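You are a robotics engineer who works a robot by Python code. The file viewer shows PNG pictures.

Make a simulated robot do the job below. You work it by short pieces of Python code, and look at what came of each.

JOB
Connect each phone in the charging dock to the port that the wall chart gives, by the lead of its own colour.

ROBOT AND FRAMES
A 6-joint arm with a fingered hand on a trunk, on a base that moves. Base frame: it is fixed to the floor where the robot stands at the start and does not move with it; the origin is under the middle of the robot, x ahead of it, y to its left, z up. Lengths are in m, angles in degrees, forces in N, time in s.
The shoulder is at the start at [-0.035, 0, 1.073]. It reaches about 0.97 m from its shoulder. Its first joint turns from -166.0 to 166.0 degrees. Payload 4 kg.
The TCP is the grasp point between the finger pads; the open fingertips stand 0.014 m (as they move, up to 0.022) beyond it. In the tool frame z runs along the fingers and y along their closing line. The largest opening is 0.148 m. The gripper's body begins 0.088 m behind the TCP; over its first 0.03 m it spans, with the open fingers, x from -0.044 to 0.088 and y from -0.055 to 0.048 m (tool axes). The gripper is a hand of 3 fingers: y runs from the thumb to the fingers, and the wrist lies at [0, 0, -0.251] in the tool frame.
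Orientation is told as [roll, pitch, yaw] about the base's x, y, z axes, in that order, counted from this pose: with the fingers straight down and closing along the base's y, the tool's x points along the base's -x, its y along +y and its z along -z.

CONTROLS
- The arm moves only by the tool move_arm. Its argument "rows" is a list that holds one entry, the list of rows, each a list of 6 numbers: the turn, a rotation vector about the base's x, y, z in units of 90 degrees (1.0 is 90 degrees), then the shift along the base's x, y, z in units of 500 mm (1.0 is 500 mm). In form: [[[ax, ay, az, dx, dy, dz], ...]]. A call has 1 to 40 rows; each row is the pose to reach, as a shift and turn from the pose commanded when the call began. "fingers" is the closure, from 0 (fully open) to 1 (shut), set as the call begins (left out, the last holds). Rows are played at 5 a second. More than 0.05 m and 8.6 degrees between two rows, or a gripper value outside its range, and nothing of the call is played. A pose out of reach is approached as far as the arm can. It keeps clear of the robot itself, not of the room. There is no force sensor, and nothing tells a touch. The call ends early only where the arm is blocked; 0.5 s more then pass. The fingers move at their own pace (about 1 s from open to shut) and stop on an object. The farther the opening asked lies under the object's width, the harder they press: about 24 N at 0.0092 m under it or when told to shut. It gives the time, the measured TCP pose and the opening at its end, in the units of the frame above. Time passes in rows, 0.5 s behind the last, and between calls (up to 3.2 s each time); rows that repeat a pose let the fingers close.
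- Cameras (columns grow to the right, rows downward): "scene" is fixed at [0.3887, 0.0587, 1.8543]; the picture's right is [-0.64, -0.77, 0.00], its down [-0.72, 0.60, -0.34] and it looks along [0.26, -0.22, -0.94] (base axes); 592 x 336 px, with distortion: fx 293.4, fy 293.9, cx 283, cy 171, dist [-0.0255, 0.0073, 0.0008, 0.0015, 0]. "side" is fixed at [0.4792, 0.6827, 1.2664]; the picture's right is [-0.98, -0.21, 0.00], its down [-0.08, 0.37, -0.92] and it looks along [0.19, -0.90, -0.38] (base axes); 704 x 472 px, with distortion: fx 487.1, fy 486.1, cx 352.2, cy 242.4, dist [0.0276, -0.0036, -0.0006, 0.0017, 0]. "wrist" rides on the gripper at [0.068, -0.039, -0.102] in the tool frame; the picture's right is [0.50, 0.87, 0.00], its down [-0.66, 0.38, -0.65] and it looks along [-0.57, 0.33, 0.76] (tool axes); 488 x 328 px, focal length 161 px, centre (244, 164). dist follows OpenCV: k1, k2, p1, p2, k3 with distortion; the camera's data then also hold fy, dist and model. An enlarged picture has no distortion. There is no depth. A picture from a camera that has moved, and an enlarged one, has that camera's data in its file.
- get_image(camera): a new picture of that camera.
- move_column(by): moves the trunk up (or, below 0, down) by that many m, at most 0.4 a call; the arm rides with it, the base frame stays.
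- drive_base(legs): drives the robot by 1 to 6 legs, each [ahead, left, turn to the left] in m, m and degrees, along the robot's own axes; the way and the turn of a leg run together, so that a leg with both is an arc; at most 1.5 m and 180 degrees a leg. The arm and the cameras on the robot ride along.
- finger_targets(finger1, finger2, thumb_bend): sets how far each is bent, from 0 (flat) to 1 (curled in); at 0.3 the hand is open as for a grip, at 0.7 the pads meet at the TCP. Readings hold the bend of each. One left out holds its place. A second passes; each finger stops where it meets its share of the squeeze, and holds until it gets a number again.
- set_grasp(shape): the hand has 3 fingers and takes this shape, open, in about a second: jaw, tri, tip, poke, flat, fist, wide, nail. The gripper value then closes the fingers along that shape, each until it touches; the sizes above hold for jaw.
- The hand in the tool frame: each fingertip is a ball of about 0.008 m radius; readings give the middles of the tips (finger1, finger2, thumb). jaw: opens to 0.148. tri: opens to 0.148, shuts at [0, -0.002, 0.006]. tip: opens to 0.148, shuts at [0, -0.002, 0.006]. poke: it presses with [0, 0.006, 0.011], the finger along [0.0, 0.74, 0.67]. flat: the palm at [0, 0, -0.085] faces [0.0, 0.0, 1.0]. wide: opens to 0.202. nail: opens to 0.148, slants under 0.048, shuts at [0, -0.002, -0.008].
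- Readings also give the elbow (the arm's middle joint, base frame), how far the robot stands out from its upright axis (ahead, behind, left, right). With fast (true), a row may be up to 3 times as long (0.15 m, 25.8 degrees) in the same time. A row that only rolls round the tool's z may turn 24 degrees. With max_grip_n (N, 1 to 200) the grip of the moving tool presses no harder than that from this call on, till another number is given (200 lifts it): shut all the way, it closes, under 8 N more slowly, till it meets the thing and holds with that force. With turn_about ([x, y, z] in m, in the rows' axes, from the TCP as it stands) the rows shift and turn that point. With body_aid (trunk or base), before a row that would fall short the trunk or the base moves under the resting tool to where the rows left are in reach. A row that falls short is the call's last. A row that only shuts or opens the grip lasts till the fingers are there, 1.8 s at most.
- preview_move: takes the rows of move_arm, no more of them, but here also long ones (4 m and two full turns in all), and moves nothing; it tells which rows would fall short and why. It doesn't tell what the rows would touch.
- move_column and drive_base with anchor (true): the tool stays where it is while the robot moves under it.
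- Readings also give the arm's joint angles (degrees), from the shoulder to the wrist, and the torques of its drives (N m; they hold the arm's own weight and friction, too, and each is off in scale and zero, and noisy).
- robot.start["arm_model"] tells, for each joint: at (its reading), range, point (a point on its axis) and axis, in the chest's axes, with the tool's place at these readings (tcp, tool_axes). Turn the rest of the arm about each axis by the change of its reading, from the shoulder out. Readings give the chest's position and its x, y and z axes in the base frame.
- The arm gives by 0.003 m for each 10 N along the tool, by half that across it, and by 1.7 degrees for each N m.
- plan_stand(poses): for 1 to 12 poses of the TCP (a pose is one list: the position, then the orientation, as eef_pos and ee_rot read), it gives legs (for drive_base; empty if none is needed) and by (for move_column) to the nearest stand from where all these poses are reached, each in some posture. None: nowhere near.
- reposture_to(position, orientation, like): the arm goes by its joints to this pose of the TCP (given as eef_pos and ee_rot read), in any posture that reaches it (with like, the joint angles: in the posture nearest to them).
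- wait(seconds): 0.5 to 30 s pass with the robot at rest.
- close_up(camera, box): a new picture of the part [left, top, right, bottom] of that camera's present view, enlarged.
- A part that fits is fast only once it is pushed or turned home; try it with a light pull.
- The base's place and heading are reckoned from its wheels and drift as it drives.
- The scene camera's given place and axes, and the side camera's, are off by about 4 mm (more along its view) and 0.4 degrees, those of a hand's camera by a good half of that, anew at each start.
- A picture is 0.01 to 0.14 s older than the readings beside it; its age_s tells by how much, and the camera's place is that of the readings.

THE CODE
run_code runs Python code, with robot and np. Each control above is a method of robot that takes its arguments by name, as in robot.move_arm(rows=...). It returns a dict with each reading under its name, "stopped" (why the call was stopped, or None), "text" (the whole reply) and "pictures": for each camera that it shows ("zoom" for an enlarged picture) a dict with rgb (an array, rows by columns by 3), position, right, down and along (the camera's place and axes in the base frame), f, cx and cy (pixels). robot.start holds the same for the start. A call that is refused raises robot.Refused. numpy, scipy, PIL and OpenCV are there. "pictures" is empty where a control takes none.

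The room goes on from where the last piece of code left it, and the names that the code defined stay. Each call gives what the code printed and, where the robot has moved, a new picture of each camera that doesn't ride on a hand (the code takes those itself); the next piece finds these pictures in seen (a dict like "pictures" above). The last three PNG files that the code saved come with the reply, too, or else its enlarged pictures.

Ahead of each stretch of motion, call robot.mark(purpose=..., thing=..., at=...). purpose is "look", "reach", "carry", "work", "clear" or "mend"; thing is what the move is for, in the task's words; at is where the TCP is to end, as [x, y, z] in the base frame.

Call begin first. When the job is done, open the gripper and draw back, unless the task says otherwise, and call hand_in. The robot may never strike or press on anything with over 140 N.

Request:
begin()

```text
The code runs in /workdir/runs/start0.
t: 0.0
eef_pos: [0.3391, -0.0684, 1.2033]
ee_rot: [0.0, 0.0, -0.1]
opening: 0.1478
shape: jaw
bend: [0.3, 0.3, 0.3]
fingertips: [[0.0711, 0.0417, 0.0065], [-0.0711, 0.0415, 0.0063], [0.0001, -0.0809, 0.0063]]
joint angles: [12.8, -10.4, 0.0, 96.2, 2.1, 84.8, -102.8]
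joint torques: [0.17, -8.99, -0.51, -7.07, -0.08, 0.03, -0.01]
elbow: [-0.0032, 0.0069, 1.4463]
trunk travel left (down, up): [-0.225, 0.092]
robot x, y, heading: [0.0017, -0.0031, -0.1]
stands out: [0.421, 0.302, 0.362, 0.26]
chest position: [-0.065, 0.0013, 1.0785]
chest axes: [[0.9857, 0.0, -0.1686], [0.0, 1.0, 0.0], [0.1686, 0.0, 0.9857]]
at 0 s; pictures: scene, side
```

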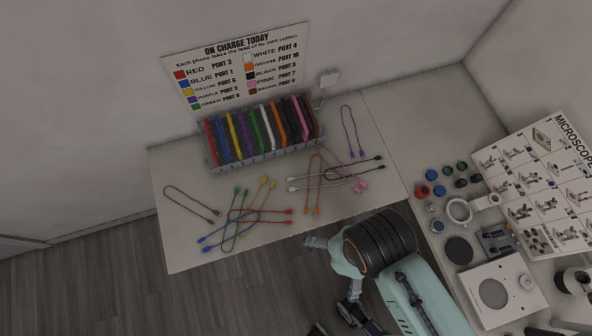

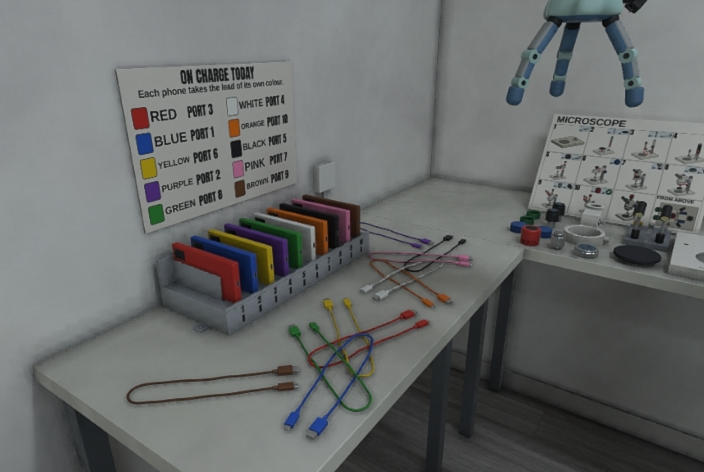

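```python
import numpy as np, cv2, json
from PIL import Image
print(robot.start.keys())
print(robot.start['arm_model'])
def save(p,name):
    Image.fromarray(p['rgb']).save(name)
r=robot.close_up(camera='side',box=[100,50,320,240]); p=r['pictures']['zoom']; save(p,'a.png')
print({k:v for k,v in p.items() if k!='rgb'}, p['rgb'].shape)
r=robot.close_up(camera='side',box=[150,180,390,340]); save(r['pictures']['zoom'],'b.png')
r=robot.close_up(camera='scene',box=[150,80,400,270]); save(r['pictures']['zoom'],'c.png')
print(r['text'])
```

```text
dict_keys(['stopped', 'text', 't', 'eef_pos', 'ee_rot', 'opening', 'shape', 'bend', 'fingertips', 'joint angles', 'joint torques', 'elbow', 'trunk travel left (down, up)', 'robot x, y, heading', 'stands out', 'chest position', 'chest axes', 'pictures', 'arm_model'])
{'at': [12.81, -10.42, 0.0, 96.15, 2.15, 84.78, -102.83], 'range': [[-164.0, 164.0], [-84.0, 118.0], [0.0, 0.0], [2.0, 147.0], [-164.0, 164.0], [-115.0, 115.0], [-172.0, 172.0]], 'point': [[0.03, 0.0, -0.1675], [0.03, 0.0, 0.0], [0.0102, 0.0045, 0.1105], [0.0004, 0.0067, 0.3751], [0.1052, -0.0171, 0.4212], [0.3337, -0.0691, 0.4387], [0.3456, -0.0691, 0.3697]], 'axis': [[0.0, 0.0, -1.0], [0.2218, 0.9751, 0.0], [0.0, 0.0, 0.0], [0.2218, 0.9751, 0.0], [0.9724, -0.2212, 0.0744], [0.2189, 0.975, 0.0374], [0.1689, -0.0001, -0.9856]], 'slides': [False, False, False, False, False, False, False], 'tcp': [0.3761, -0.0691, 0.1916], 'tool_axes': [[-0.9856, 0.0001, -0.1689], [0.0001, 1.0, -0.0001], [0.1689, -0.0001, -0.9856]]}
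{'position': array([0.4792, 0.6827, 1.2664]), 'right': array([-0.9777, -0.21  ,  0.    ]), 'down': array([-0.0803,  0.3739, -0.924 ]), 'along': array([ 0.1941, -0.9034, -0.3824]), 'f': 1217.0, 'cx': 705.8, 'cy': 479.2, 'age_s': 0.092} (474, 704, 3)
1.75 times; it has an f, cx and cy of its own
at 0 s; pictures: a.png, b.png, c.png
```

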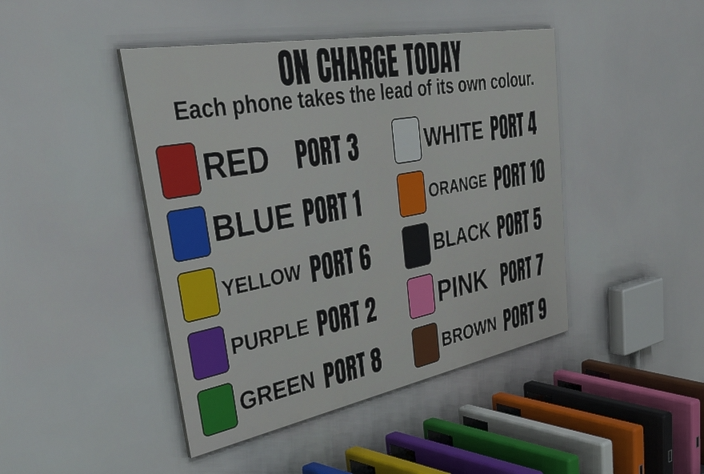

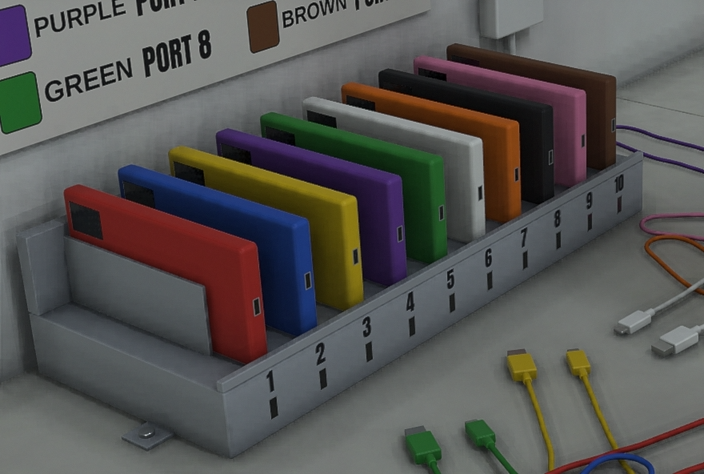

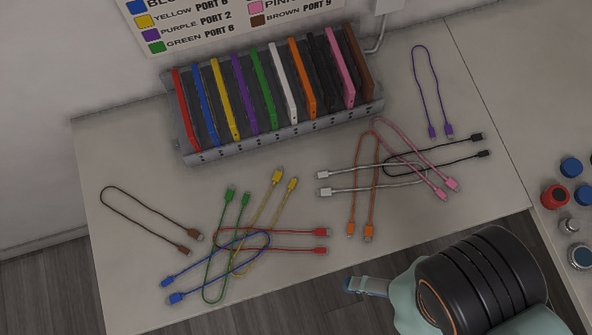

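```python
def cu(cam,box,name=None):
    r=robot.close_up(camera=cam,box=box); p=r['pictures']['zoom']
    if name: save(p,name)
    return p
cu('side',[215,265,305,340],'a.png')
cu('side',[295,215,385,290],'b.png')
cu('side',[265,290,385,370],'c.png')
```

```text
at 0 s; pictures: a.png, b.png, c.png
```

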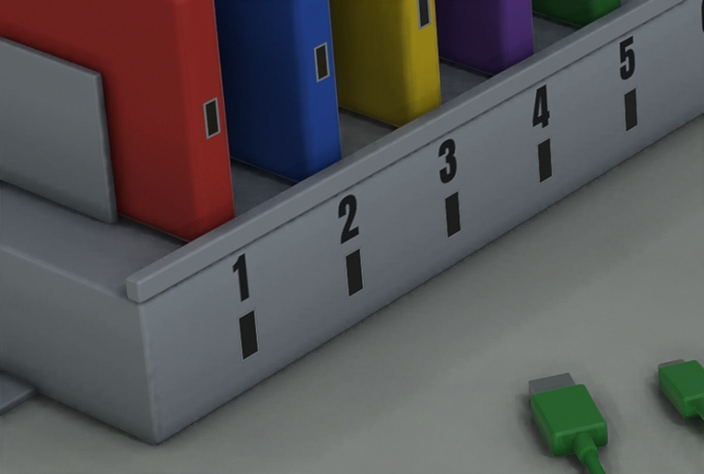

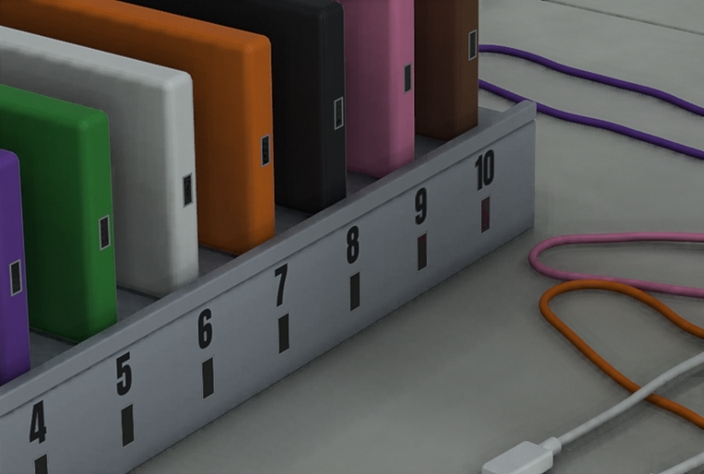

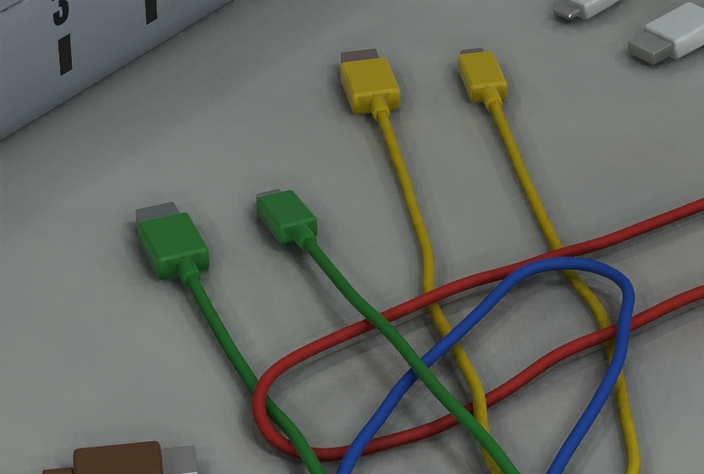

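```python
cu('side',[240,360,360,445],'a.png')
cu('side',[355,255,475,340],'b.png')
cu('side',[370,215,490,295],'c.png')
```

```text
at 0 s; pictures: a.png, b.png, c.png
```

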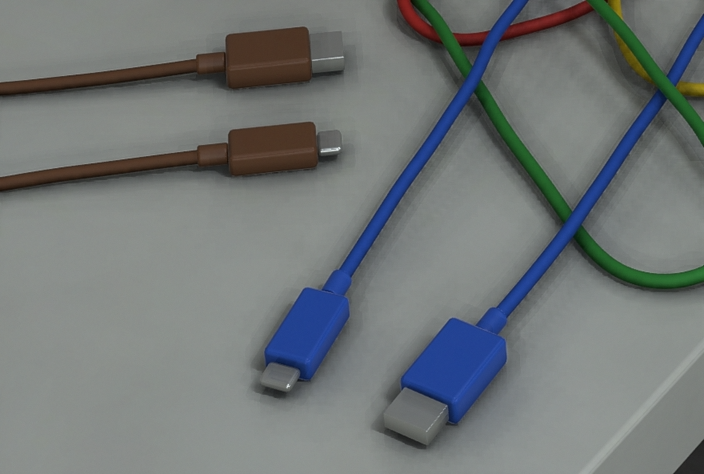

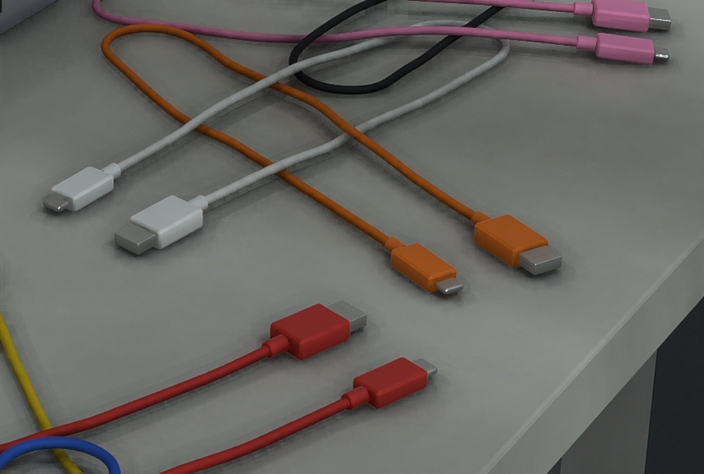

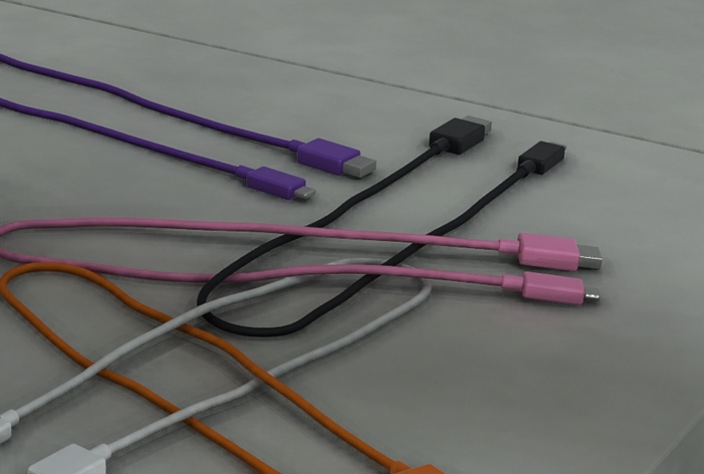

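```python
import time
r=robot.get_image(camera='wrist'); pw=r['pictures']['wrist']; print({k:v for k,v in pw.items() if k!='rgb'})
Image.fromarray(pw['rgb']).resize((976,656),Image.LANCZOS).save('a.png')
print({k:v for k,v in robot.start['pictures']['scene'].items() if k!='rgb'})
ps1=cu('scene',[195,115,295,180],'b.png')
ps2=cu('scene',[240,95,340,165],'c.png')
```

```text
{'position': array([ 0.2692, -0.1085,  1.3042]), 'right': array([-0.4999,  0.8661,  0.0019]), 'down': array([0.6558, 0.3772, 0.6539]), 'along': array([ 0.5657,  0.3281, -0.7566]), 'f': 160.9, 'cx': 244.0, 'cy': 164.0, 'age_s': 0.028}
{'position': array([0.3887, 0.0587, 1.8543]), 'right': array([-0.6425, -0.7663,  0.    ]), 'down': array([-0.7204,  0.604 , -0.3408]), 'along': array([ 0.2612, -0.2189, -0.9401]), 'f': 293.4, 'cx': 283.0, 'cy': 171.0, 'fy': 293.9, 'dist': array([-0.0255,  0.0073,  0.0008,  0.0015,  0.    ]), 'model': 'radial', 'age_s': 0.104}
at 0 s; pictures: a.png, b.png, c.png
```

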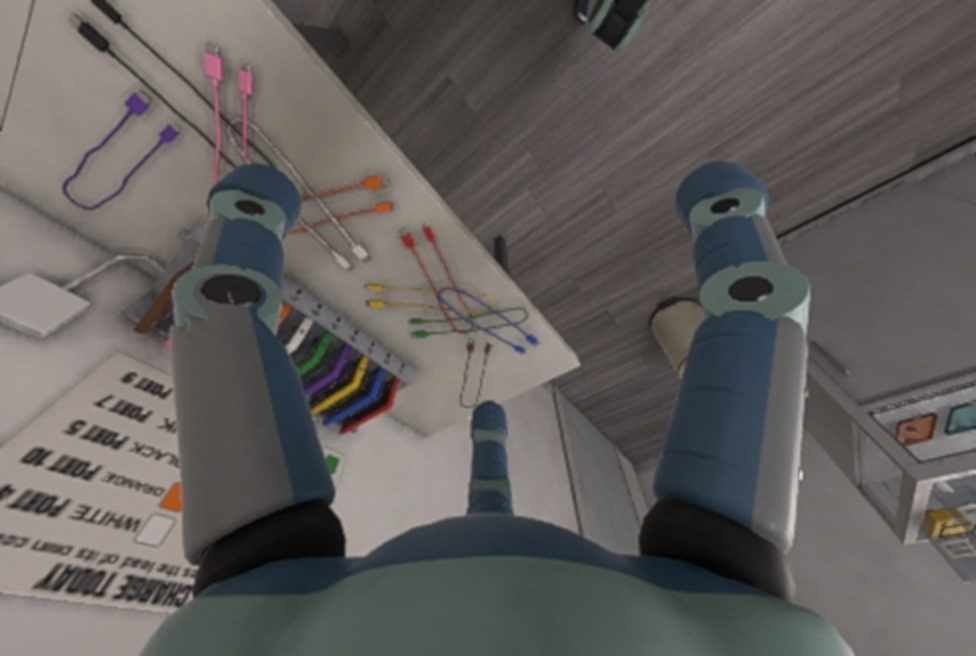

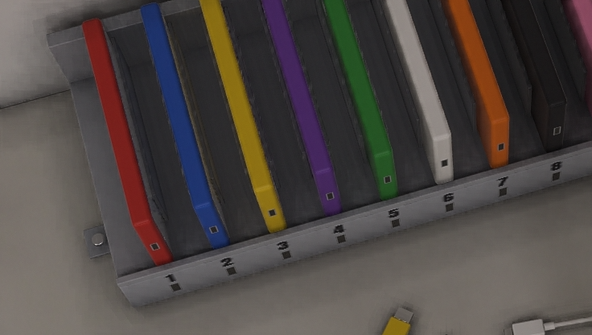

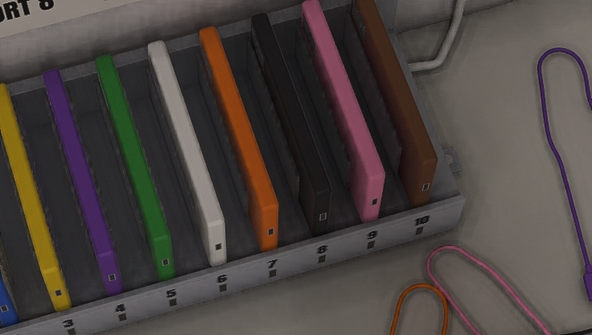

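```python
from scipy.spatial.transform import Rotation as Rot
from scipy.optimize import least_squares
np.set_printoptions(precision=4,suppress=True,linewidth=160)
def ray(p,u,v):
    if 'dist' in p and p.get('dist') is not None:
        K=np.array([[p['f'],0,p['cx']],[0,p.get('fy',p['f']),p['cy']],[0,0,1]])
        x,y=cv2.undistortPoints(np.array([[[u,v]]],float),K,np.array(p['dist']))[0,0]
    else:
        x=(u-p['cx'])/p['f']; y=(v-p['cy'])/p.get('fy',p['f'])
    d=p['along']+x*p['right']+y*p['down']
    return np.array(p['position']),d/np.linalg.norm(d)
def proj(p,X):
    X=np.atleast_2d(X)-p['position']
    z=X@p['along']; x=X@p['right']/z; y=X@p['down']/z
    if 'dist' in p and p.get('dist') is not None:
        k1,k2,p1,p2,k3=p['dist']; r2=x*x+y*y; s=1+k1*r2+k2*r2**2+k3*r2**3
        x,y=x*s+2*p1*x*y+p2*(r2+2*x*x), y*s+p1*(r2+2*y*y)+2*p2*x*y
    return np.stack([p['cx']+p['f']*x,p['cy']+p.get('fy',p['f'])*y],1)
def tri(rays):
    A=np.zeros((3,3));b=np.zeros(3)
    for o,d in rays:
        M=np.eye(3)-np.outer(d,d);A+=M;b+=M@o
    X=np.linalg.solve(A,b)
    return X,[float(np.linalg.norm(np.cross(X-o,d))) for o,d in rays]
def onz(p,u,v,z):
    o,d=ray(p,u,v); return o+d*(z-o[2])/d[2]
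pd1=cu('side',[210,262,328,341]);pd2=cu('side',[280,215,398,294])
def up(p,name,box=None,s=2):
    im=Image.fromarray(p['rgb'])
    if box: im=im.crop(box)
    im.resize((int(im.width*s),int(im.height*s)),Image.BICUBIC).save(name)
up(pd1,'a.png');up(pd2,'b.png')
print({k:v for k,v in pd1.items() if k!='rgb'},{k:v for k,v in ps1.items() if k!='rgb'})
```

```text
{'position': array([0.4792, 0.6827, 1.2664]), 'right': array([-0.9777, -0.21  ,  0.    ]), 'down': array([-0.0803,  0.3739, -0.924 ]), 'along': array([ 0.1941, -0.9034, -0.3824]), 'f': 2909.4, 'cx': 848.4, 'cy': -116.7, 'age_s': 0.092} {'position': array([0.3887, 0.0587, 1.8543]), 'right': array([-0.6425, -0.7663,  0.    ]), 'down': array([-0.7204,  0.604 , -0.3408]), 'along': array([ 0.2612, -0.2189, -0.9401]), 'f': 1507.7, 'cx': 492.2, 'cy': 288.3, 'age_s': 0.104}
at 0 s; pictures: a.png, b.png
```

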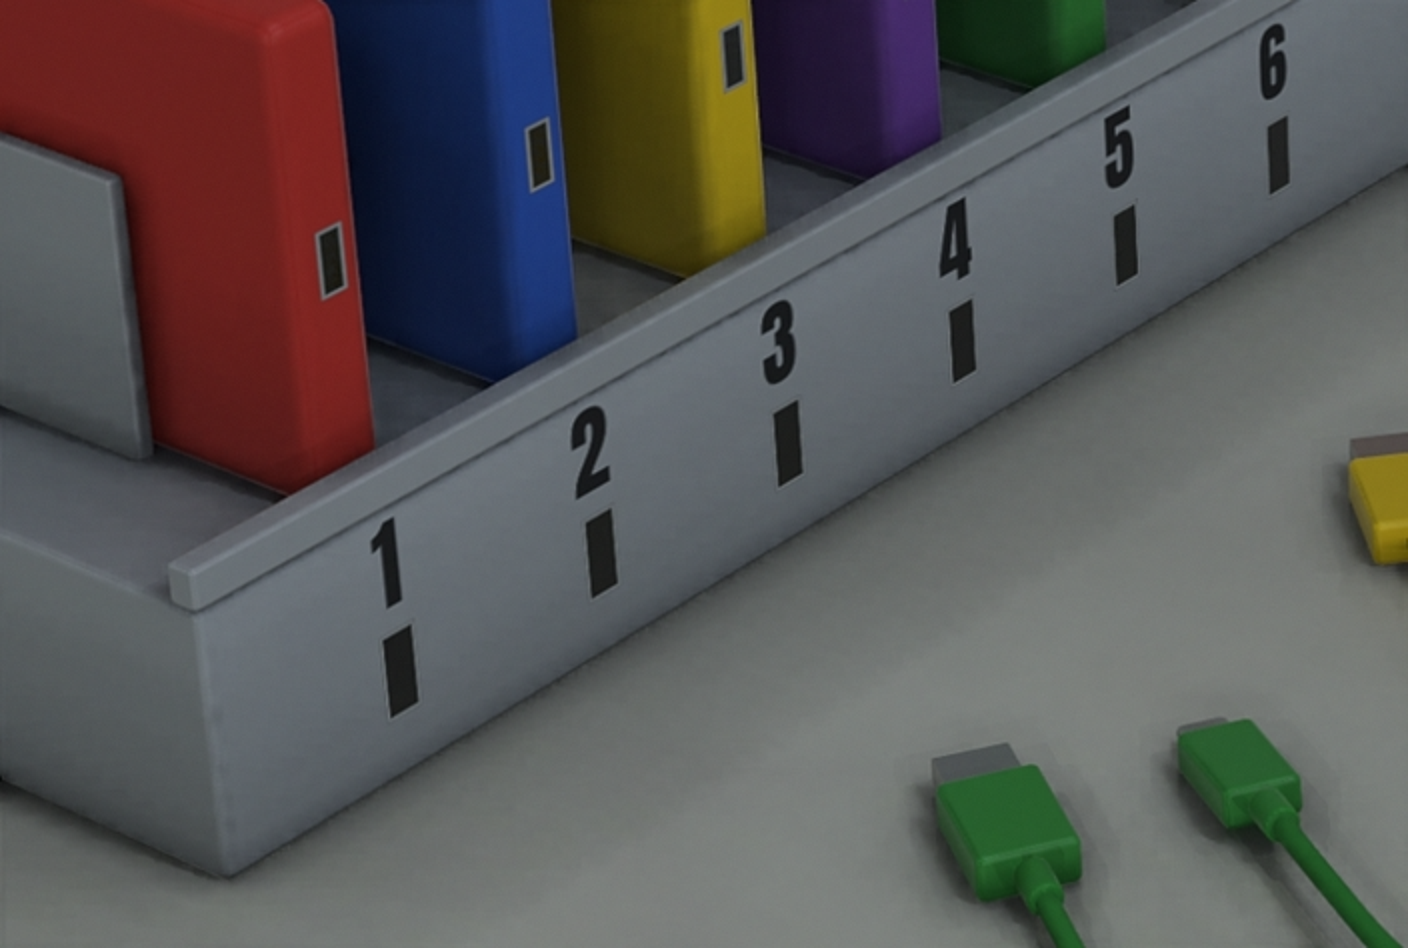

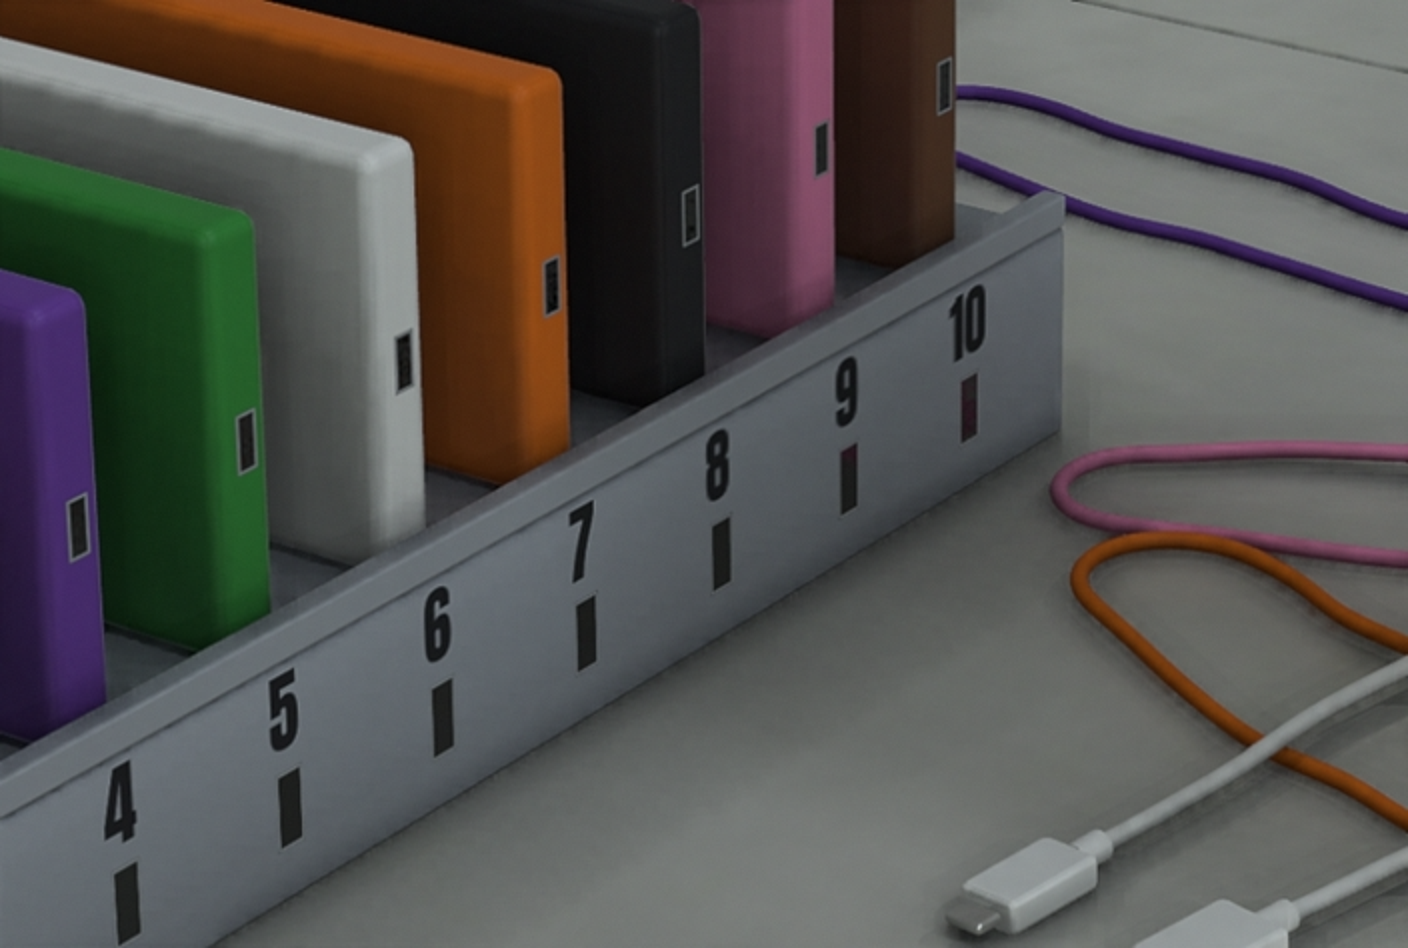

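```python
def h(x): return (x[0]/2-0.25,x[1]/2-0.25)
sideA={1:(pd1,(401,671)),2:(pd1,(602,553)),3:(pd1,(788,443)),4:(pd1,(963,341)),5:(pd1,(1126,244)),6:(pd1,(1278,155)),7:(pd2,(586,632)),8:(pd2,(722,554)),9:(pd2,(849,480)),10:(pd2,(969,408))}
sceneA={1:(ps1,(176,287)),2:(ps1,(232,271)),3:(ps1,(287,255)),4:(ps1,(341,239)),5:(ps1,(395,223)),6:(ps1,(449,207)),7:(ps2,(272,274)),8:(ps2,(322,259)),9:(ps2,(371,245)),10:(ps2,(420,231))}
PA={}
for k in sideA:
    X,e=tri([ray(sideA[k][0],*h(sideA[k][1])),ray(sceneA[k][0],*sceneA[k][1])]);PA[k]=X;print('A',k,X,np.round(e,4))
sideC={1:(pd1,(331,261)),2:(pd1,(539,155)),3:(pd1,(733,56)),4:(pd2,(78,527)),5:(pd2,(247,441)),6:(pd2,(404,362)),7:(pd2,(552,286)),8:(pd2,(690,215)),9:(pd2,(821,149)),10:(pd2,(945,86))}
sceneC={1:(ps1,(155,246)),2:(ps1,(213,229)),3:(ps1,(272,212)),4:(ps1,(329,196)),5:(ps1,(387,179)),6:(ps1,(444,163)),7:(ps2,(271,231)),8:(ps2,(323,216)),9:(ps2,(375,202)),10:(ps2,(426,187))}
PC={}
for k in sideC:
    X,e=tri([ray(sideC[k][0],*h(sideC[k][1])),ray(sceneC[k][0],*sceneC[k][1])]);PC[k]=X;print('C',k,X,np.round(e,4))
print('corner bottom',tri([ray(pd1,*h((228,877))),ray(ps1,131,306)]))
print('corner top',tri([ray(pd1,*h((190,572))),ray(ps1,119,279)]))
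print('corner bottom R',tri([ray(pd2,*h((1060,430))),ray(ps2,459,229)]))
s0=robot.start['pictures']
print('table corner',tri([ray(s0['side'],34,367),ray(s0['scene'],146,148)]))
print('brown A',tri([ray(s0['side'],285,369),ray(s0['scene'],216,211.5)]))
```

```text
A 1 [ 0.8261 -0.0067  0.8128] [0.002 0.002]
A 2 [ 0.81   -0.0457  0.8126] [0.0018 0.0018]
A 3 [ 0.794  -0.0845  0.8126] [0.0018 0.0018]
A 4 [ 0.7781 -0.1229  0.8127] [0.002 0.002]
A 5 [ 0.7622 -0.1617  0.8129] [0.0021 0.0021]
A 6 [ 0.7465 -0.2008  0.8125] [0.0021 0.0021]
A 7 [ 0.7301 -0.2388  0.8128] [0.0018 0.0018]
A 8 [ 0.7144 -0.2788  0.8119] [0.0018 0.0018]
A 9 [ 0.6984 -0.3177  0.8116] [0.0017 0.0017]
A 10 [ 0.6823 -0.3568  0.8116] [0.0014 0.0014]
C 1 [ 0.832  -0.0093  0.8792] [0.002 0.002]
C 2 [ 0.8161 -0.0477  0.8794] [0.0022 0.0022]
C 3 [ 0.8001 -0.0869  0.8792] [0.0021 0.0021]
C 4 [ 0.784  -0.125   0.8793] [0.0021 0.0021]
C 5 [ 0.7681 -0.1644  0.879 ] [0.0021 0.0021]
C 6 [ 0.7521 -0.2031  0.8787] [0.002 0.002]
C 7 [ 0.7363 -0.2426  0.8786] [0.0019 0.0019]
C 8 [ 0.7204 -0.2815  0.8785] [0.0018 0.0018]
C 9 [ 0.704  -0.3202  0.8783] [0.0015 0.0015]
C 10 [ 0.6881 -0.3591  0.8783] [0.0016 0.0016]
corner bottom (array([0.841 , 0.0264, 0.7965]), [0.00315454707441047, 0.003154547074410436])
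corner top (array([0.843 , 0.0227, 0.8447]), [0.00262073838009653, 0.002620738380096626])
corner bottom R (array([ 0.6688, -0.3902,  0.7936]), [0.0004560233699838856, 0.000456023369983907])
table corner (array([1.1048, 0.1659, 0.7929]), [0.0045262974973029535, 0.004526297497302596])
brown A (array([0.714 , 0.1007, 0.8009]), [0.004144231708684816, 0.004144231708684858])
at 0 s; pictures: none, as the robot has not moved
```

```python
p=cu('side',[490,0,660,114]);up(p,'a.png',s=1.6)
p=cu('wrist',[90,70,172,125]);up(p,'b.png',s=1.5)
up(s0['scene'],'c.png',s=2.4)
try:
    import mujoco; print('mujoco',mujoco.__version__)
except Exception as e: print(e)
import os; print(os.cpu_count())
ZT=0.794
for nm,uv in dict(fl=(169,274),fr=(408,197),bl=(146,148),br=(360,90),t2=(485,335)).items():
    print(nm,onz(s0['scene'],*uv,ZT))
```

```text
mujoco 3.10.0
2
fl [0.6475 0.3531 0.794 ]
fr [ 0.3045 -0.4797  0.794 ]
bl [1.1091 0.1678 0.794 ]
br [ 0.754  -0.6778  0.794 ]
t2 [-0.1663 -0.3264  0.794 ]
at 0 s; pictures: a.png, b.png, c.png
```

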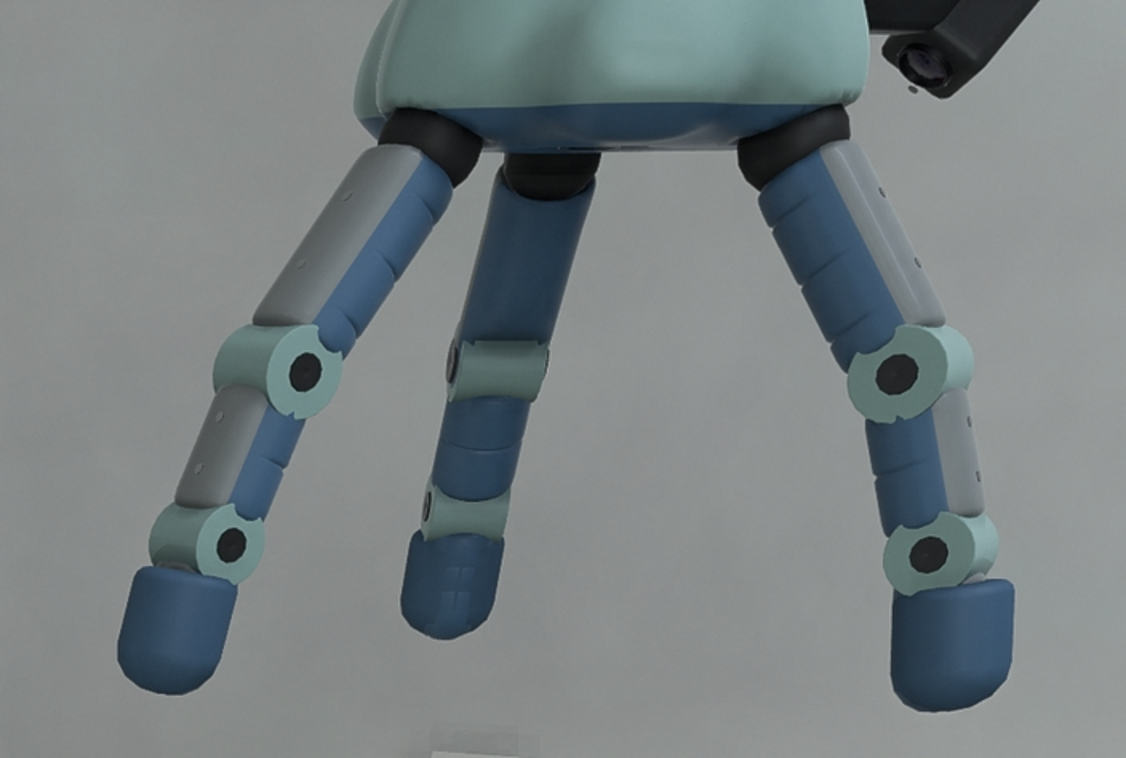

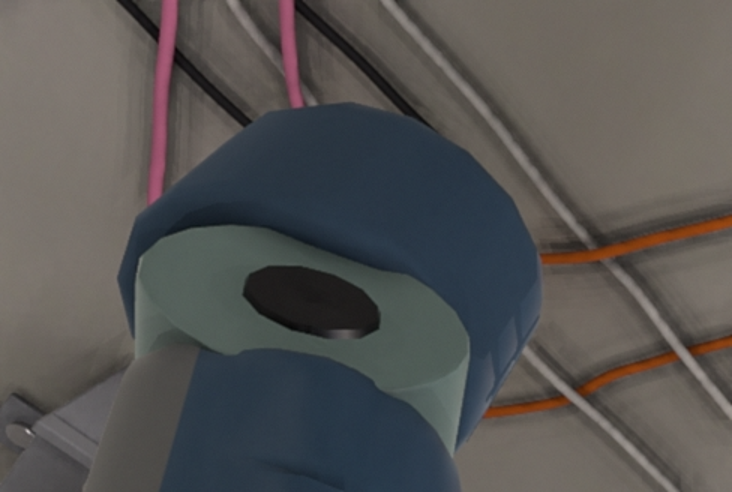

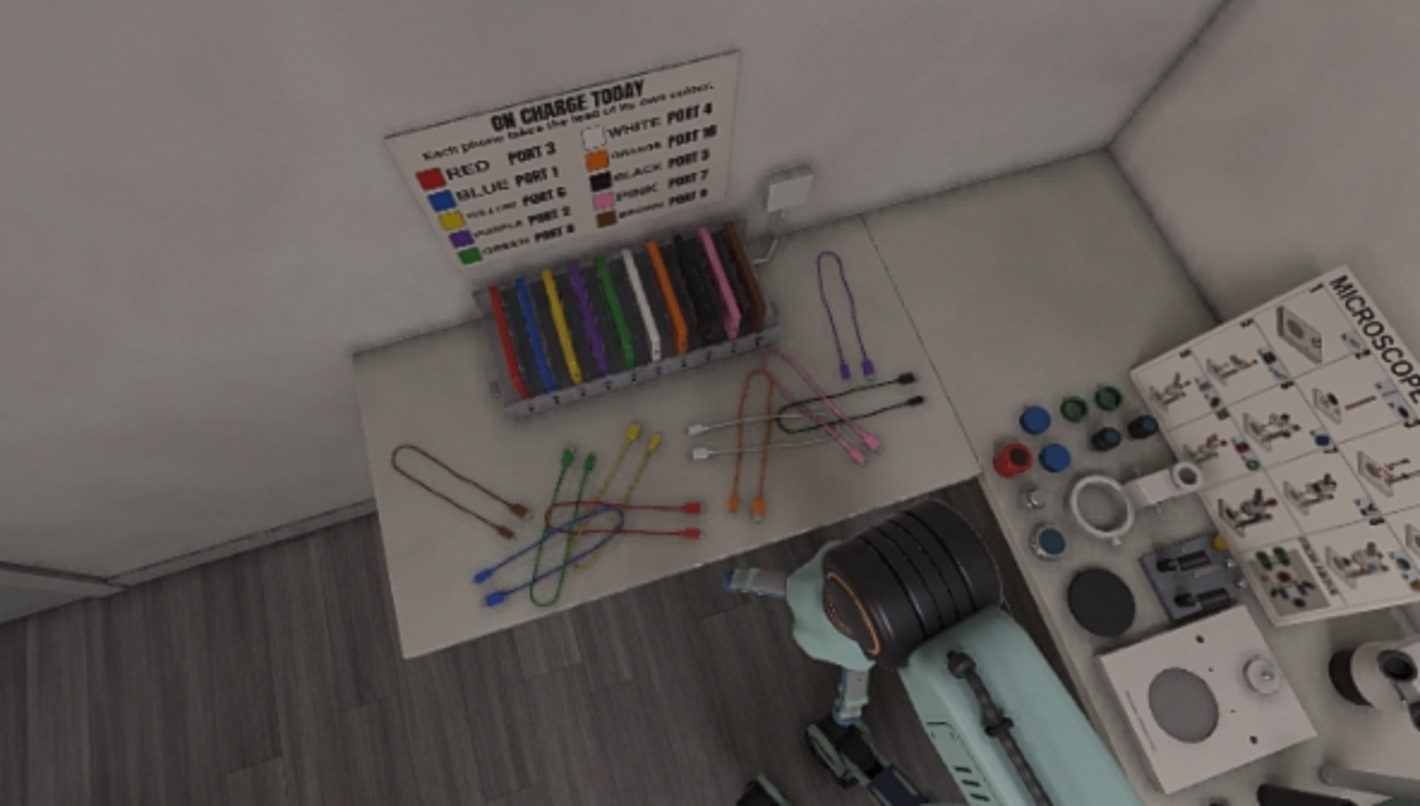

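```python
P=np.array([PA[k] for k in range(1,11)])
d=np.polyfit(np.arange(10),P,1)[0]; print(d,np.linalg.norm(d))
YAW=np.degrees(np.arctan2(d[1],d[0]))+90; print(YAW)
RD=Rot.from_euler('z',YAW,degrees=True).as_matrix()
OD=P.mean(0).copy(); OD[2]=0.795
def d2b(x): return np.asarray(x,float)@RD.T+OD
def b2d(x): return (np.asarray(x,float)-OD)@RD
def mosaic(cam,xr=(-0.33,0.2),yr=(-0.42,0.5),res=0.0006,z=0.005,zoom=5,campose=None):
    xs=np.arange(xr[1],xr[0],-res); ys=np.arange(yr[1],yr[0],-res)
    G=np.stack(np.meshgrid(xs,ys,indexing='ij'),-1).reshape(-1,2)
    W=d2b(np.c_[G,np.full(len(G),z)])
    full=robot.get_image(camera=cam)['pictures'][cam]
    H,Wd=full['rgb'].shape[:2]
    uv=proj(full,W); ok=(uv[:,0]>0)&(uv[:,0]<Wd)&(uv[:,1]>0)&(uv[:,1]<H)
    u0,v0=uv[ok].min(0);u1,v1=uv[ok].max(0)
    bw,bh=Wd/zoom,H/zoom
    out=np.zeros((len(G),3),np.uint8); best=np.full(len(G),-1.)
    for u in np.arange(u0-2,u1,bw*0.9):
        for v in np.arange(v0-2,v1,bh*0.9):
            uu=max(0,min(u,Wd-bw));vv=max(0,min(v,H-bh))
            if not ((uv[:,0]>uu)&(uv[:,0]<uu+bw)&(uv[:,1]>vv)&(uv[:,1]<vv+bh)).any(): continue
            p=cu(cam,[int(uu),int(vv),int(uu+bw),int(vv+bh)])
            q=proj(p,W); m=np.minimum(np.minimum(q[:,0],Wd-1-q[:,0]),np.minimum(q[:,1],H-1-q[:,1]))
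            s=(m>best)&(m>0)
            im=cv2.remap(p['rgb'],q[:,0].reshape(len(xs),-1).astype(np.float32),q[:,1].reshape(len(xs),-1).astype(np.float32),cv2.INTER_LINEAR).reshape(-1,3)
            out[s]=im[s];best[s]=m[s]
    out=out.reshape(len(xs),len(ys),3)
    out=np.clip(out*1.5,0,255).astype(np.uint8)
    g=out.copy()
    for x in np.arange(-0.5,0.5,0.05):
        i=int(round((xr[1]-x)/res))
        if 0<=i<len(xs): cv2.line(g,(0,i),(12,i),(255,255,0),1); cv2.putText(g,'%.2f'%x,(14,i+4),0,0.4,(255,255,0),1)
    for y in np.arange(-0.6,0.6,0.05):
        j=int(round((yr[1]-y)/res))
        if 0<=j<len(ys): cv2.line(g,(j,0),(j,12),(255,255,0),1); cv2.putText(g,'%.2f'%y,(j-14,24),0,0.4,(255,255,0),1)
    return g
t=time.time()
m0=mosaic('scene');Image.fromarray(m0).save('a.png')
m1=mosaic('side',zoom=3);Image.fromarray(m1).save('b.png')
print(time.time()-t, b2d([0,0,0]))
```

```text
[-0.016  -0.0389 -0.0001] 0.042015924071749935
-22.32744137982303
25.305533170700073 [-0.7666 -0.1187 -0.795 ]
at 0 s; pictures: a.png, b.png
```

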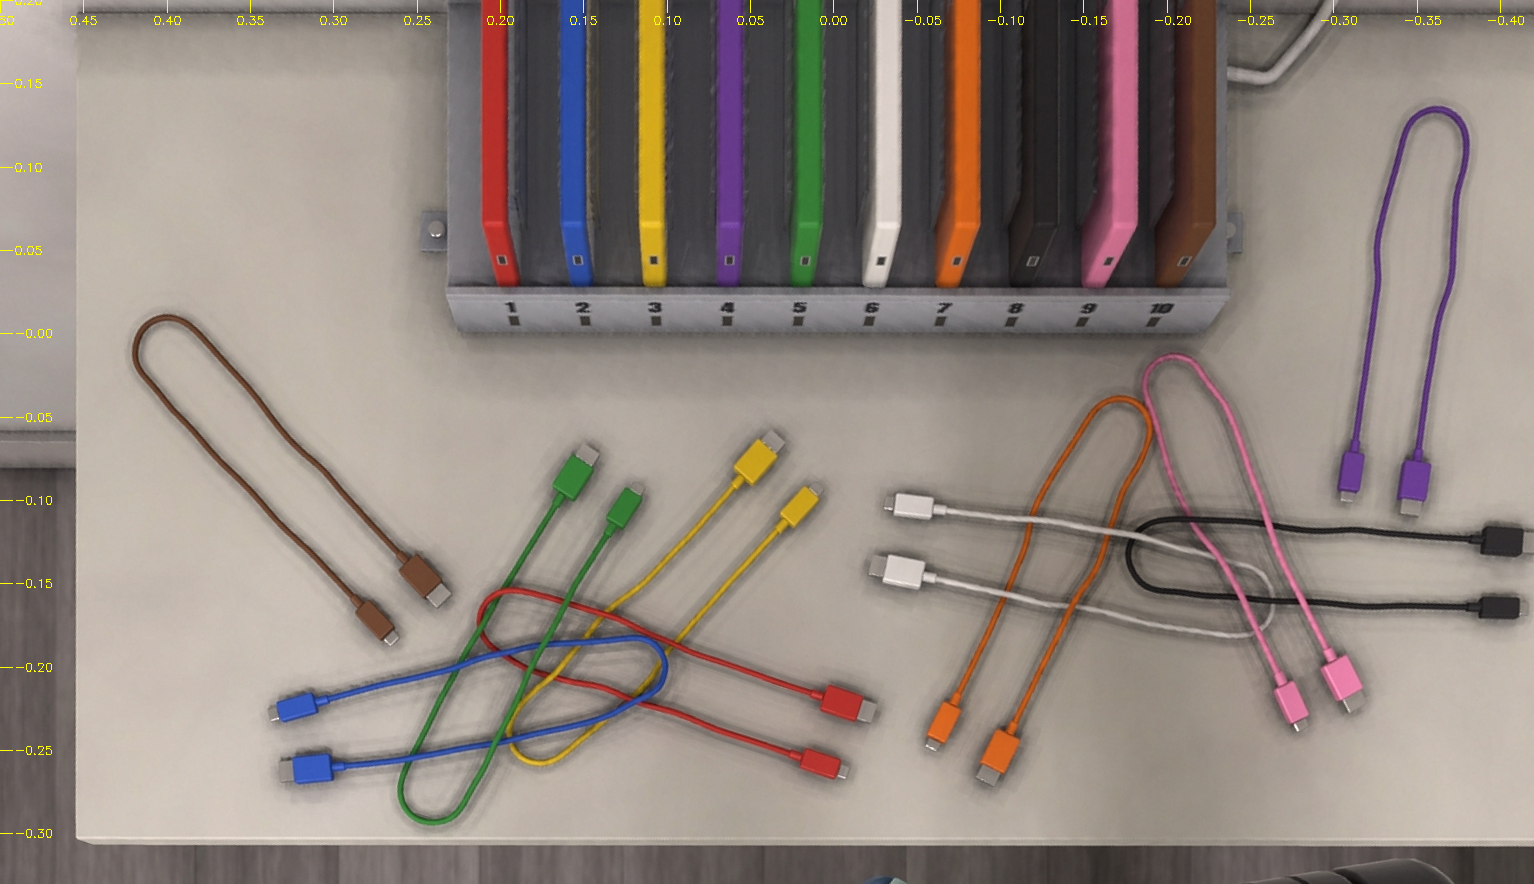

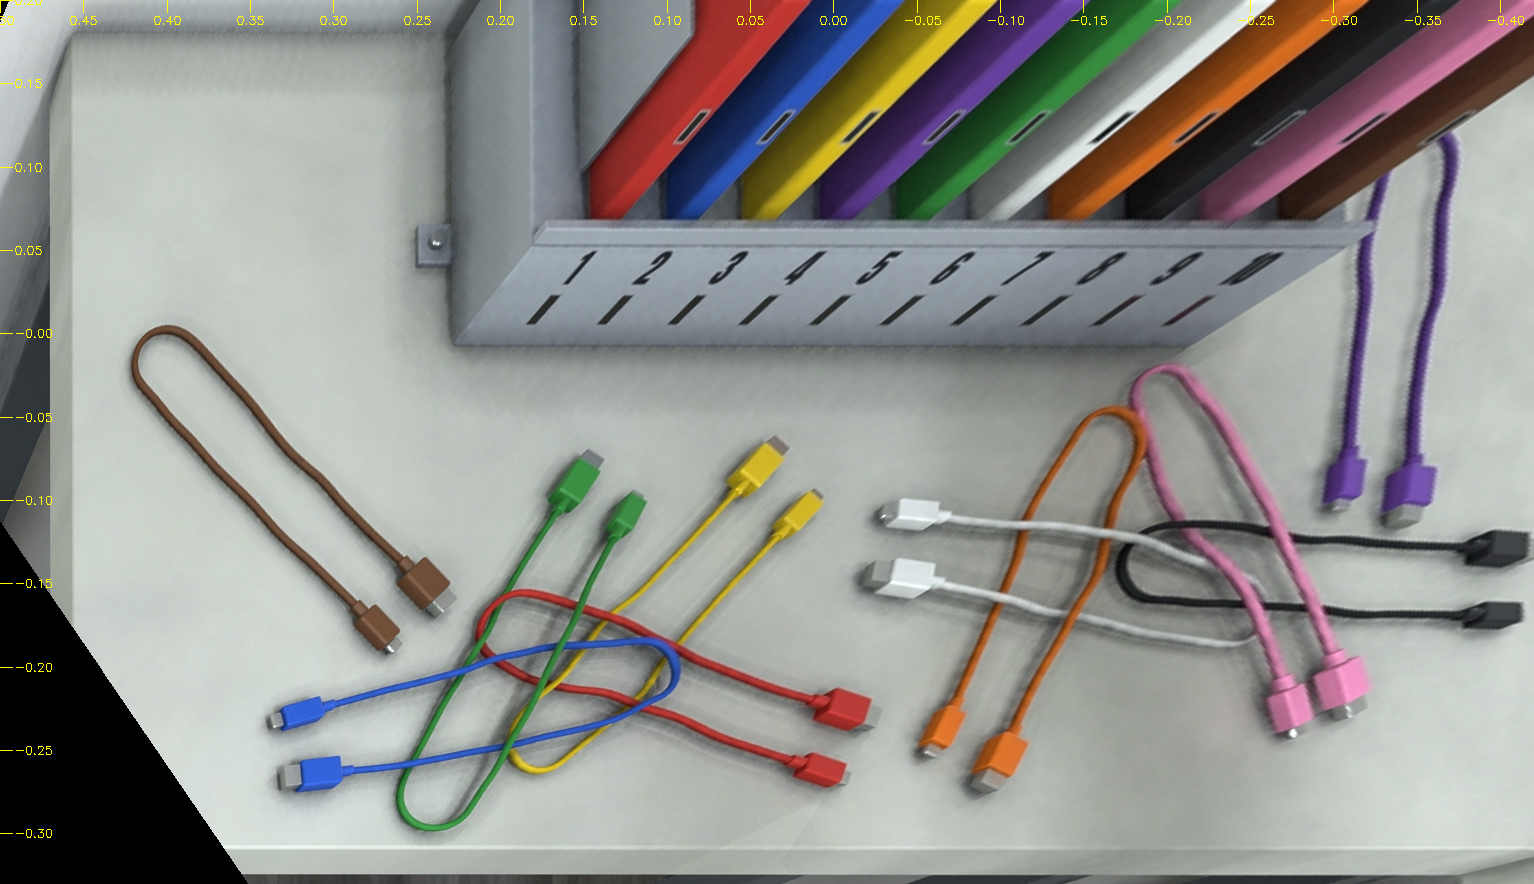

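```python
pb=cu('side',[240,360,358,439])
up(pb,'a.png',box=(240,270,540,460),s=4.5)
up(pb,'b.png',box=(170,10,380,190),s=5)
```

```text
at 0 s; pictures: a.png, b.png
```

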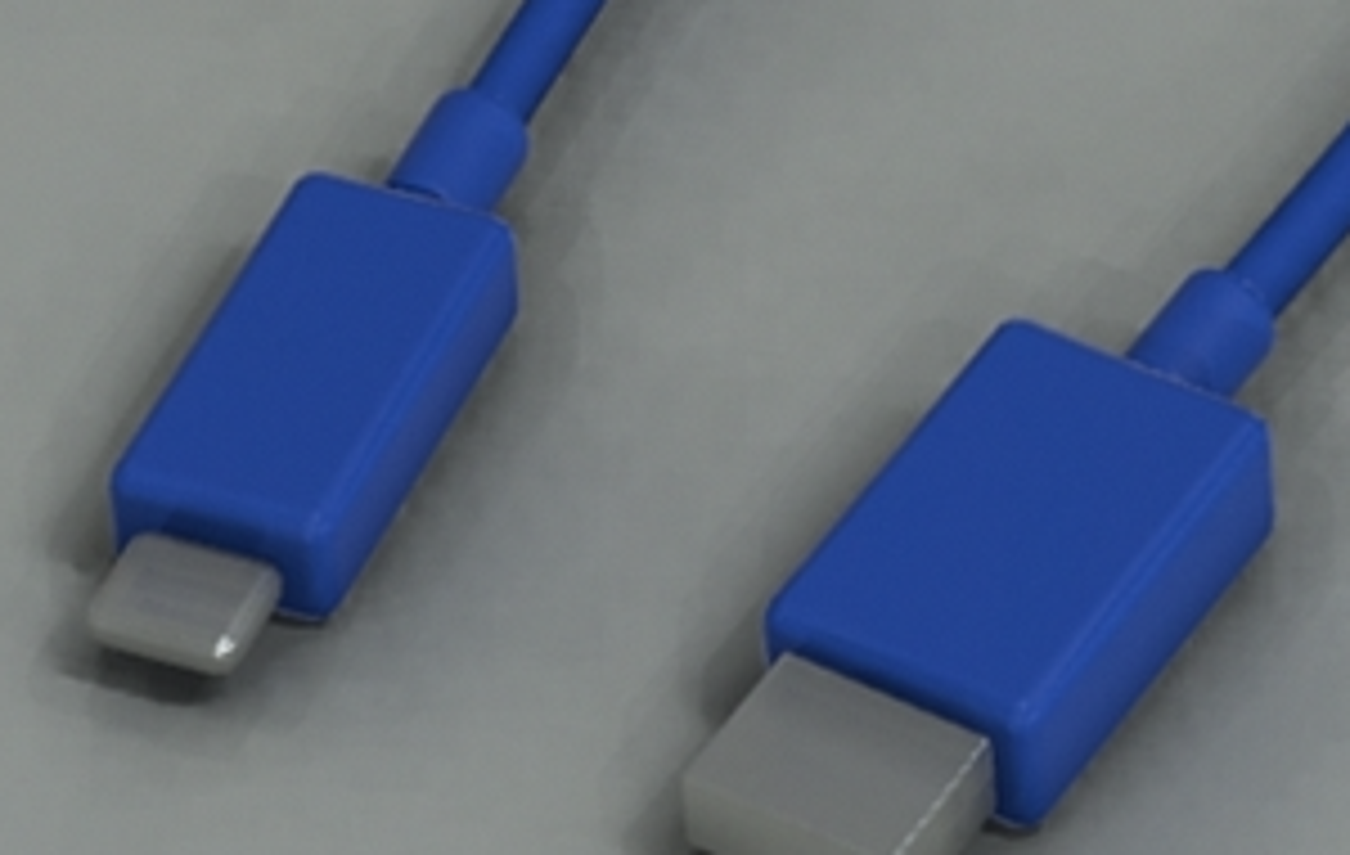

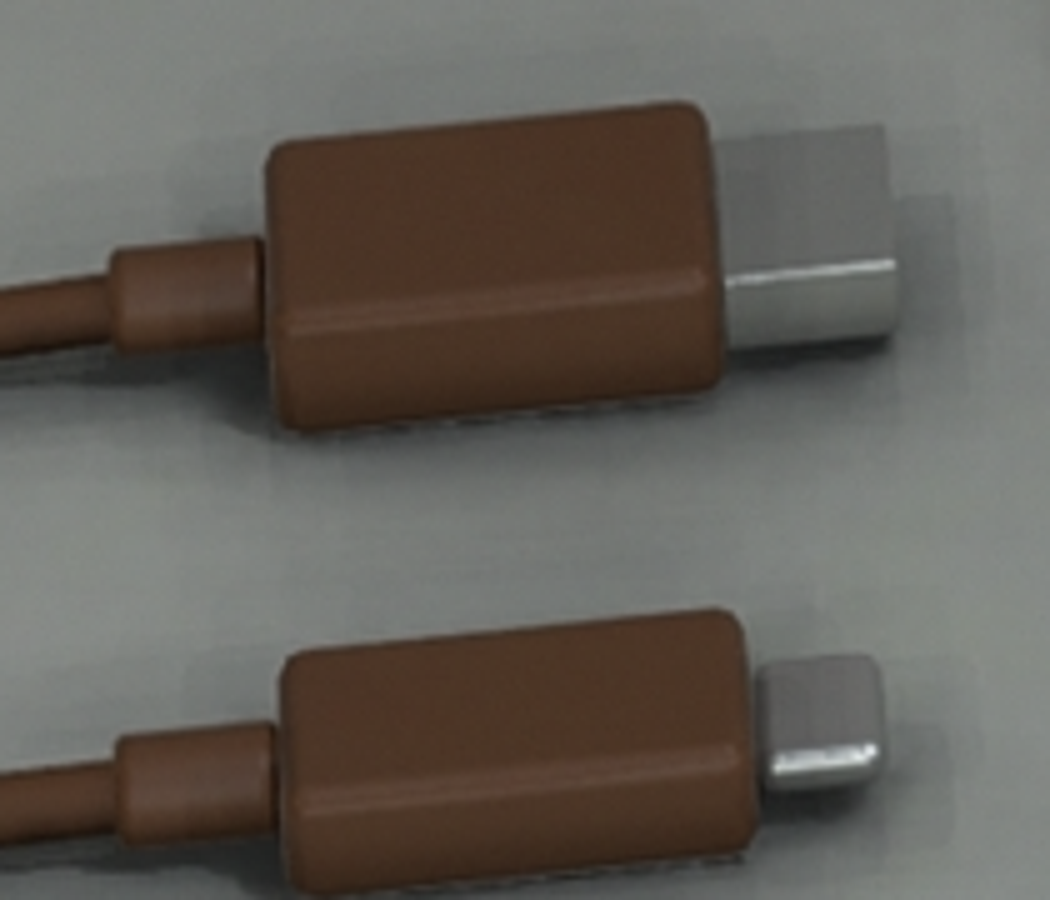

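```python
def fitbox(pts,off,s,extra=None,p=pb):
    # pts: (ax: -1 rear,+1 front ; w: +1 left of direction ; t: 0/1), pixel
    def res(q):
        x,y,yaw,L,W,T,lm,wm,tm=q; R=Rot.from_euler('z',yaw).as_matrix(); o=[]
        for (a,w,t_),uv in pts:
            if abs(a)==1: X=np.array([a*L/2,w*W/2,t_*T])
            else: X=np.array([L/2+(lm if a==3 else 0),w*wm/2,T/2+(t_-.5)*tm])
            X=R@X+[x,y,0.7945]
            o+=list(proj(p,X)[0]-(np.array(uv)/s+off-0.4))
        return np.r_[o,(q[6]-.01)*1,(q[7]-.01)*1,(q[8]-.004)*1]
    c=onz(p,*(np.mean([u for _,u in pts],0)/s+off),0.8)
    best=min([least_squares(res,[c[0],c[1],y,.022,.016,.008,.01,.012,.0045]) for y in (0,1.5,3,-1.5)],key=lambda r:r.cost+(1e6 if min(r.x[3:6])<0 else 0))
    print(best.x[:3],best.x[3:]*1000,np.abs(best.fun).max())
fitbox([((-1,-1,1),(1008,312)),((-1,1,1),(1272,420)),((1,1,1),(1025,722)),((1,-1,1),(760,612)),((1,1,0),(1030,838)),((-1,1,0),(1278,530)),((2,-1,1),(785,655)),((2,1,1),(992,740)),((3,-1,1),(682,775)),((3,-1,0),(688,845))],(240,270),4.5)
fitbox([((-1,-1,1),(305,166)),((-1,1,1),(517,222)),((1,1,1),(318,530)),((1,-1,1),(105,478)),((1,1,0),(325,628)),((-1,1,0),(522,318)),((2,-1,1),(138,528)),((2,1,1),(285,567)),((3,-1,1),(85,605)),((3,1,1),(230,645)),((3,1,0),(232,682))],(240,270),4.5)
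fitbox([((-1,1,1),(264,143)),((1,1,1),(706,98)),((1,-1,1),(720,283)),((-1,-1,1),(277,328)),((1,-1,0),(727,390)),((-1,-1,0),(283,435)),((3,1,1),(884,124)),((3,-1,1),(895,262)),((3,-1,0),(897,333)),((2,-1,1),(725,282))],(170,10),5)
fitbox([((-1,1,1),(277,653)),((1,1,1),(742,605)),((1,-1,1),(754,755)),((-1,-1,1),(288,803)),((1,-1,0),(760,850)),((-1,-1,0),(293,900)),((3,1,1),(880,652)),((3,-1,1),(886,748)),((3,-1,0),(888,782)),((2,-1,1),(765,760))],(170,10),5)
# port size/height on the dock face, side camera only
B=onz(pd1,*h((228,877)),0.7945); nn=RD[:,0]
def onface(p,uv,X0):
    o,d=ray(p,*uv); return o+d*((X0-o)@nn)/(d@nn)
for uv in [(383,637),(411,624),(419,701),(391,718),(401,671),(190,610),(188,572)]:
    print(uv,(b2d(onface(pd1,h(uv),B))-b2d(B))*1000)
for uv in [(315,232),(341,220),(348,287),(322,300),(331,261),(335,10)]:
    print(uv,(b2d(onface(pd1,h(uv),B+0.0064*nn))-b2d(B))*1000)
```

```text
[0.6279 0.2036 1.2912] [23.1187 15.2608  7.1671  9.2206 11.7262  3.9953] 0.8549897605765295
[0.6656 0.199  1.4503] [22.9761 11.625   6.2143  6.0854  7.9015  1.8146] 1.36284476651997
[0.7098 0.1006 3.5166] [22.6261 15.4449  6.6994  8.8898 11.8676  4.2502] 0.7428493515599826
[0.6961 0.1362 3.5132] [22.7968 11.3393  5.8549  6.3527  7.4635  1.9603] 1.6583435809495768
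(383, 637) [ -0.     -33.2746  23.7171]
(411, 624) [ -0.     -38.8566  23.1837]
(419, 701) [  0.     -38.9521   9.8586]
(391, 718) [  0.     -33.2604   9.8119]
(401, 671) [ -0.     -36.0599  16.5011]
(190, 610) [ 0.      1.3486 45.2855]
(188, 572) [ 0.     0.941 51.284]
(315, 232) [  6.4    -33.7185  88.7569]
(341, 220) [  6.4    -38.7464  88.5873]
(348, 287) [  6.4    -38.806   77.6439]
(322, 300) [  6.4    -33.7339  77.7101]
(331, 261) [  6.4    -36.1294  83.0346]
(335, 10) [  6.4    -41.4873 121.0731]
at 0 s; pictures: none, as the robot has not moved
```

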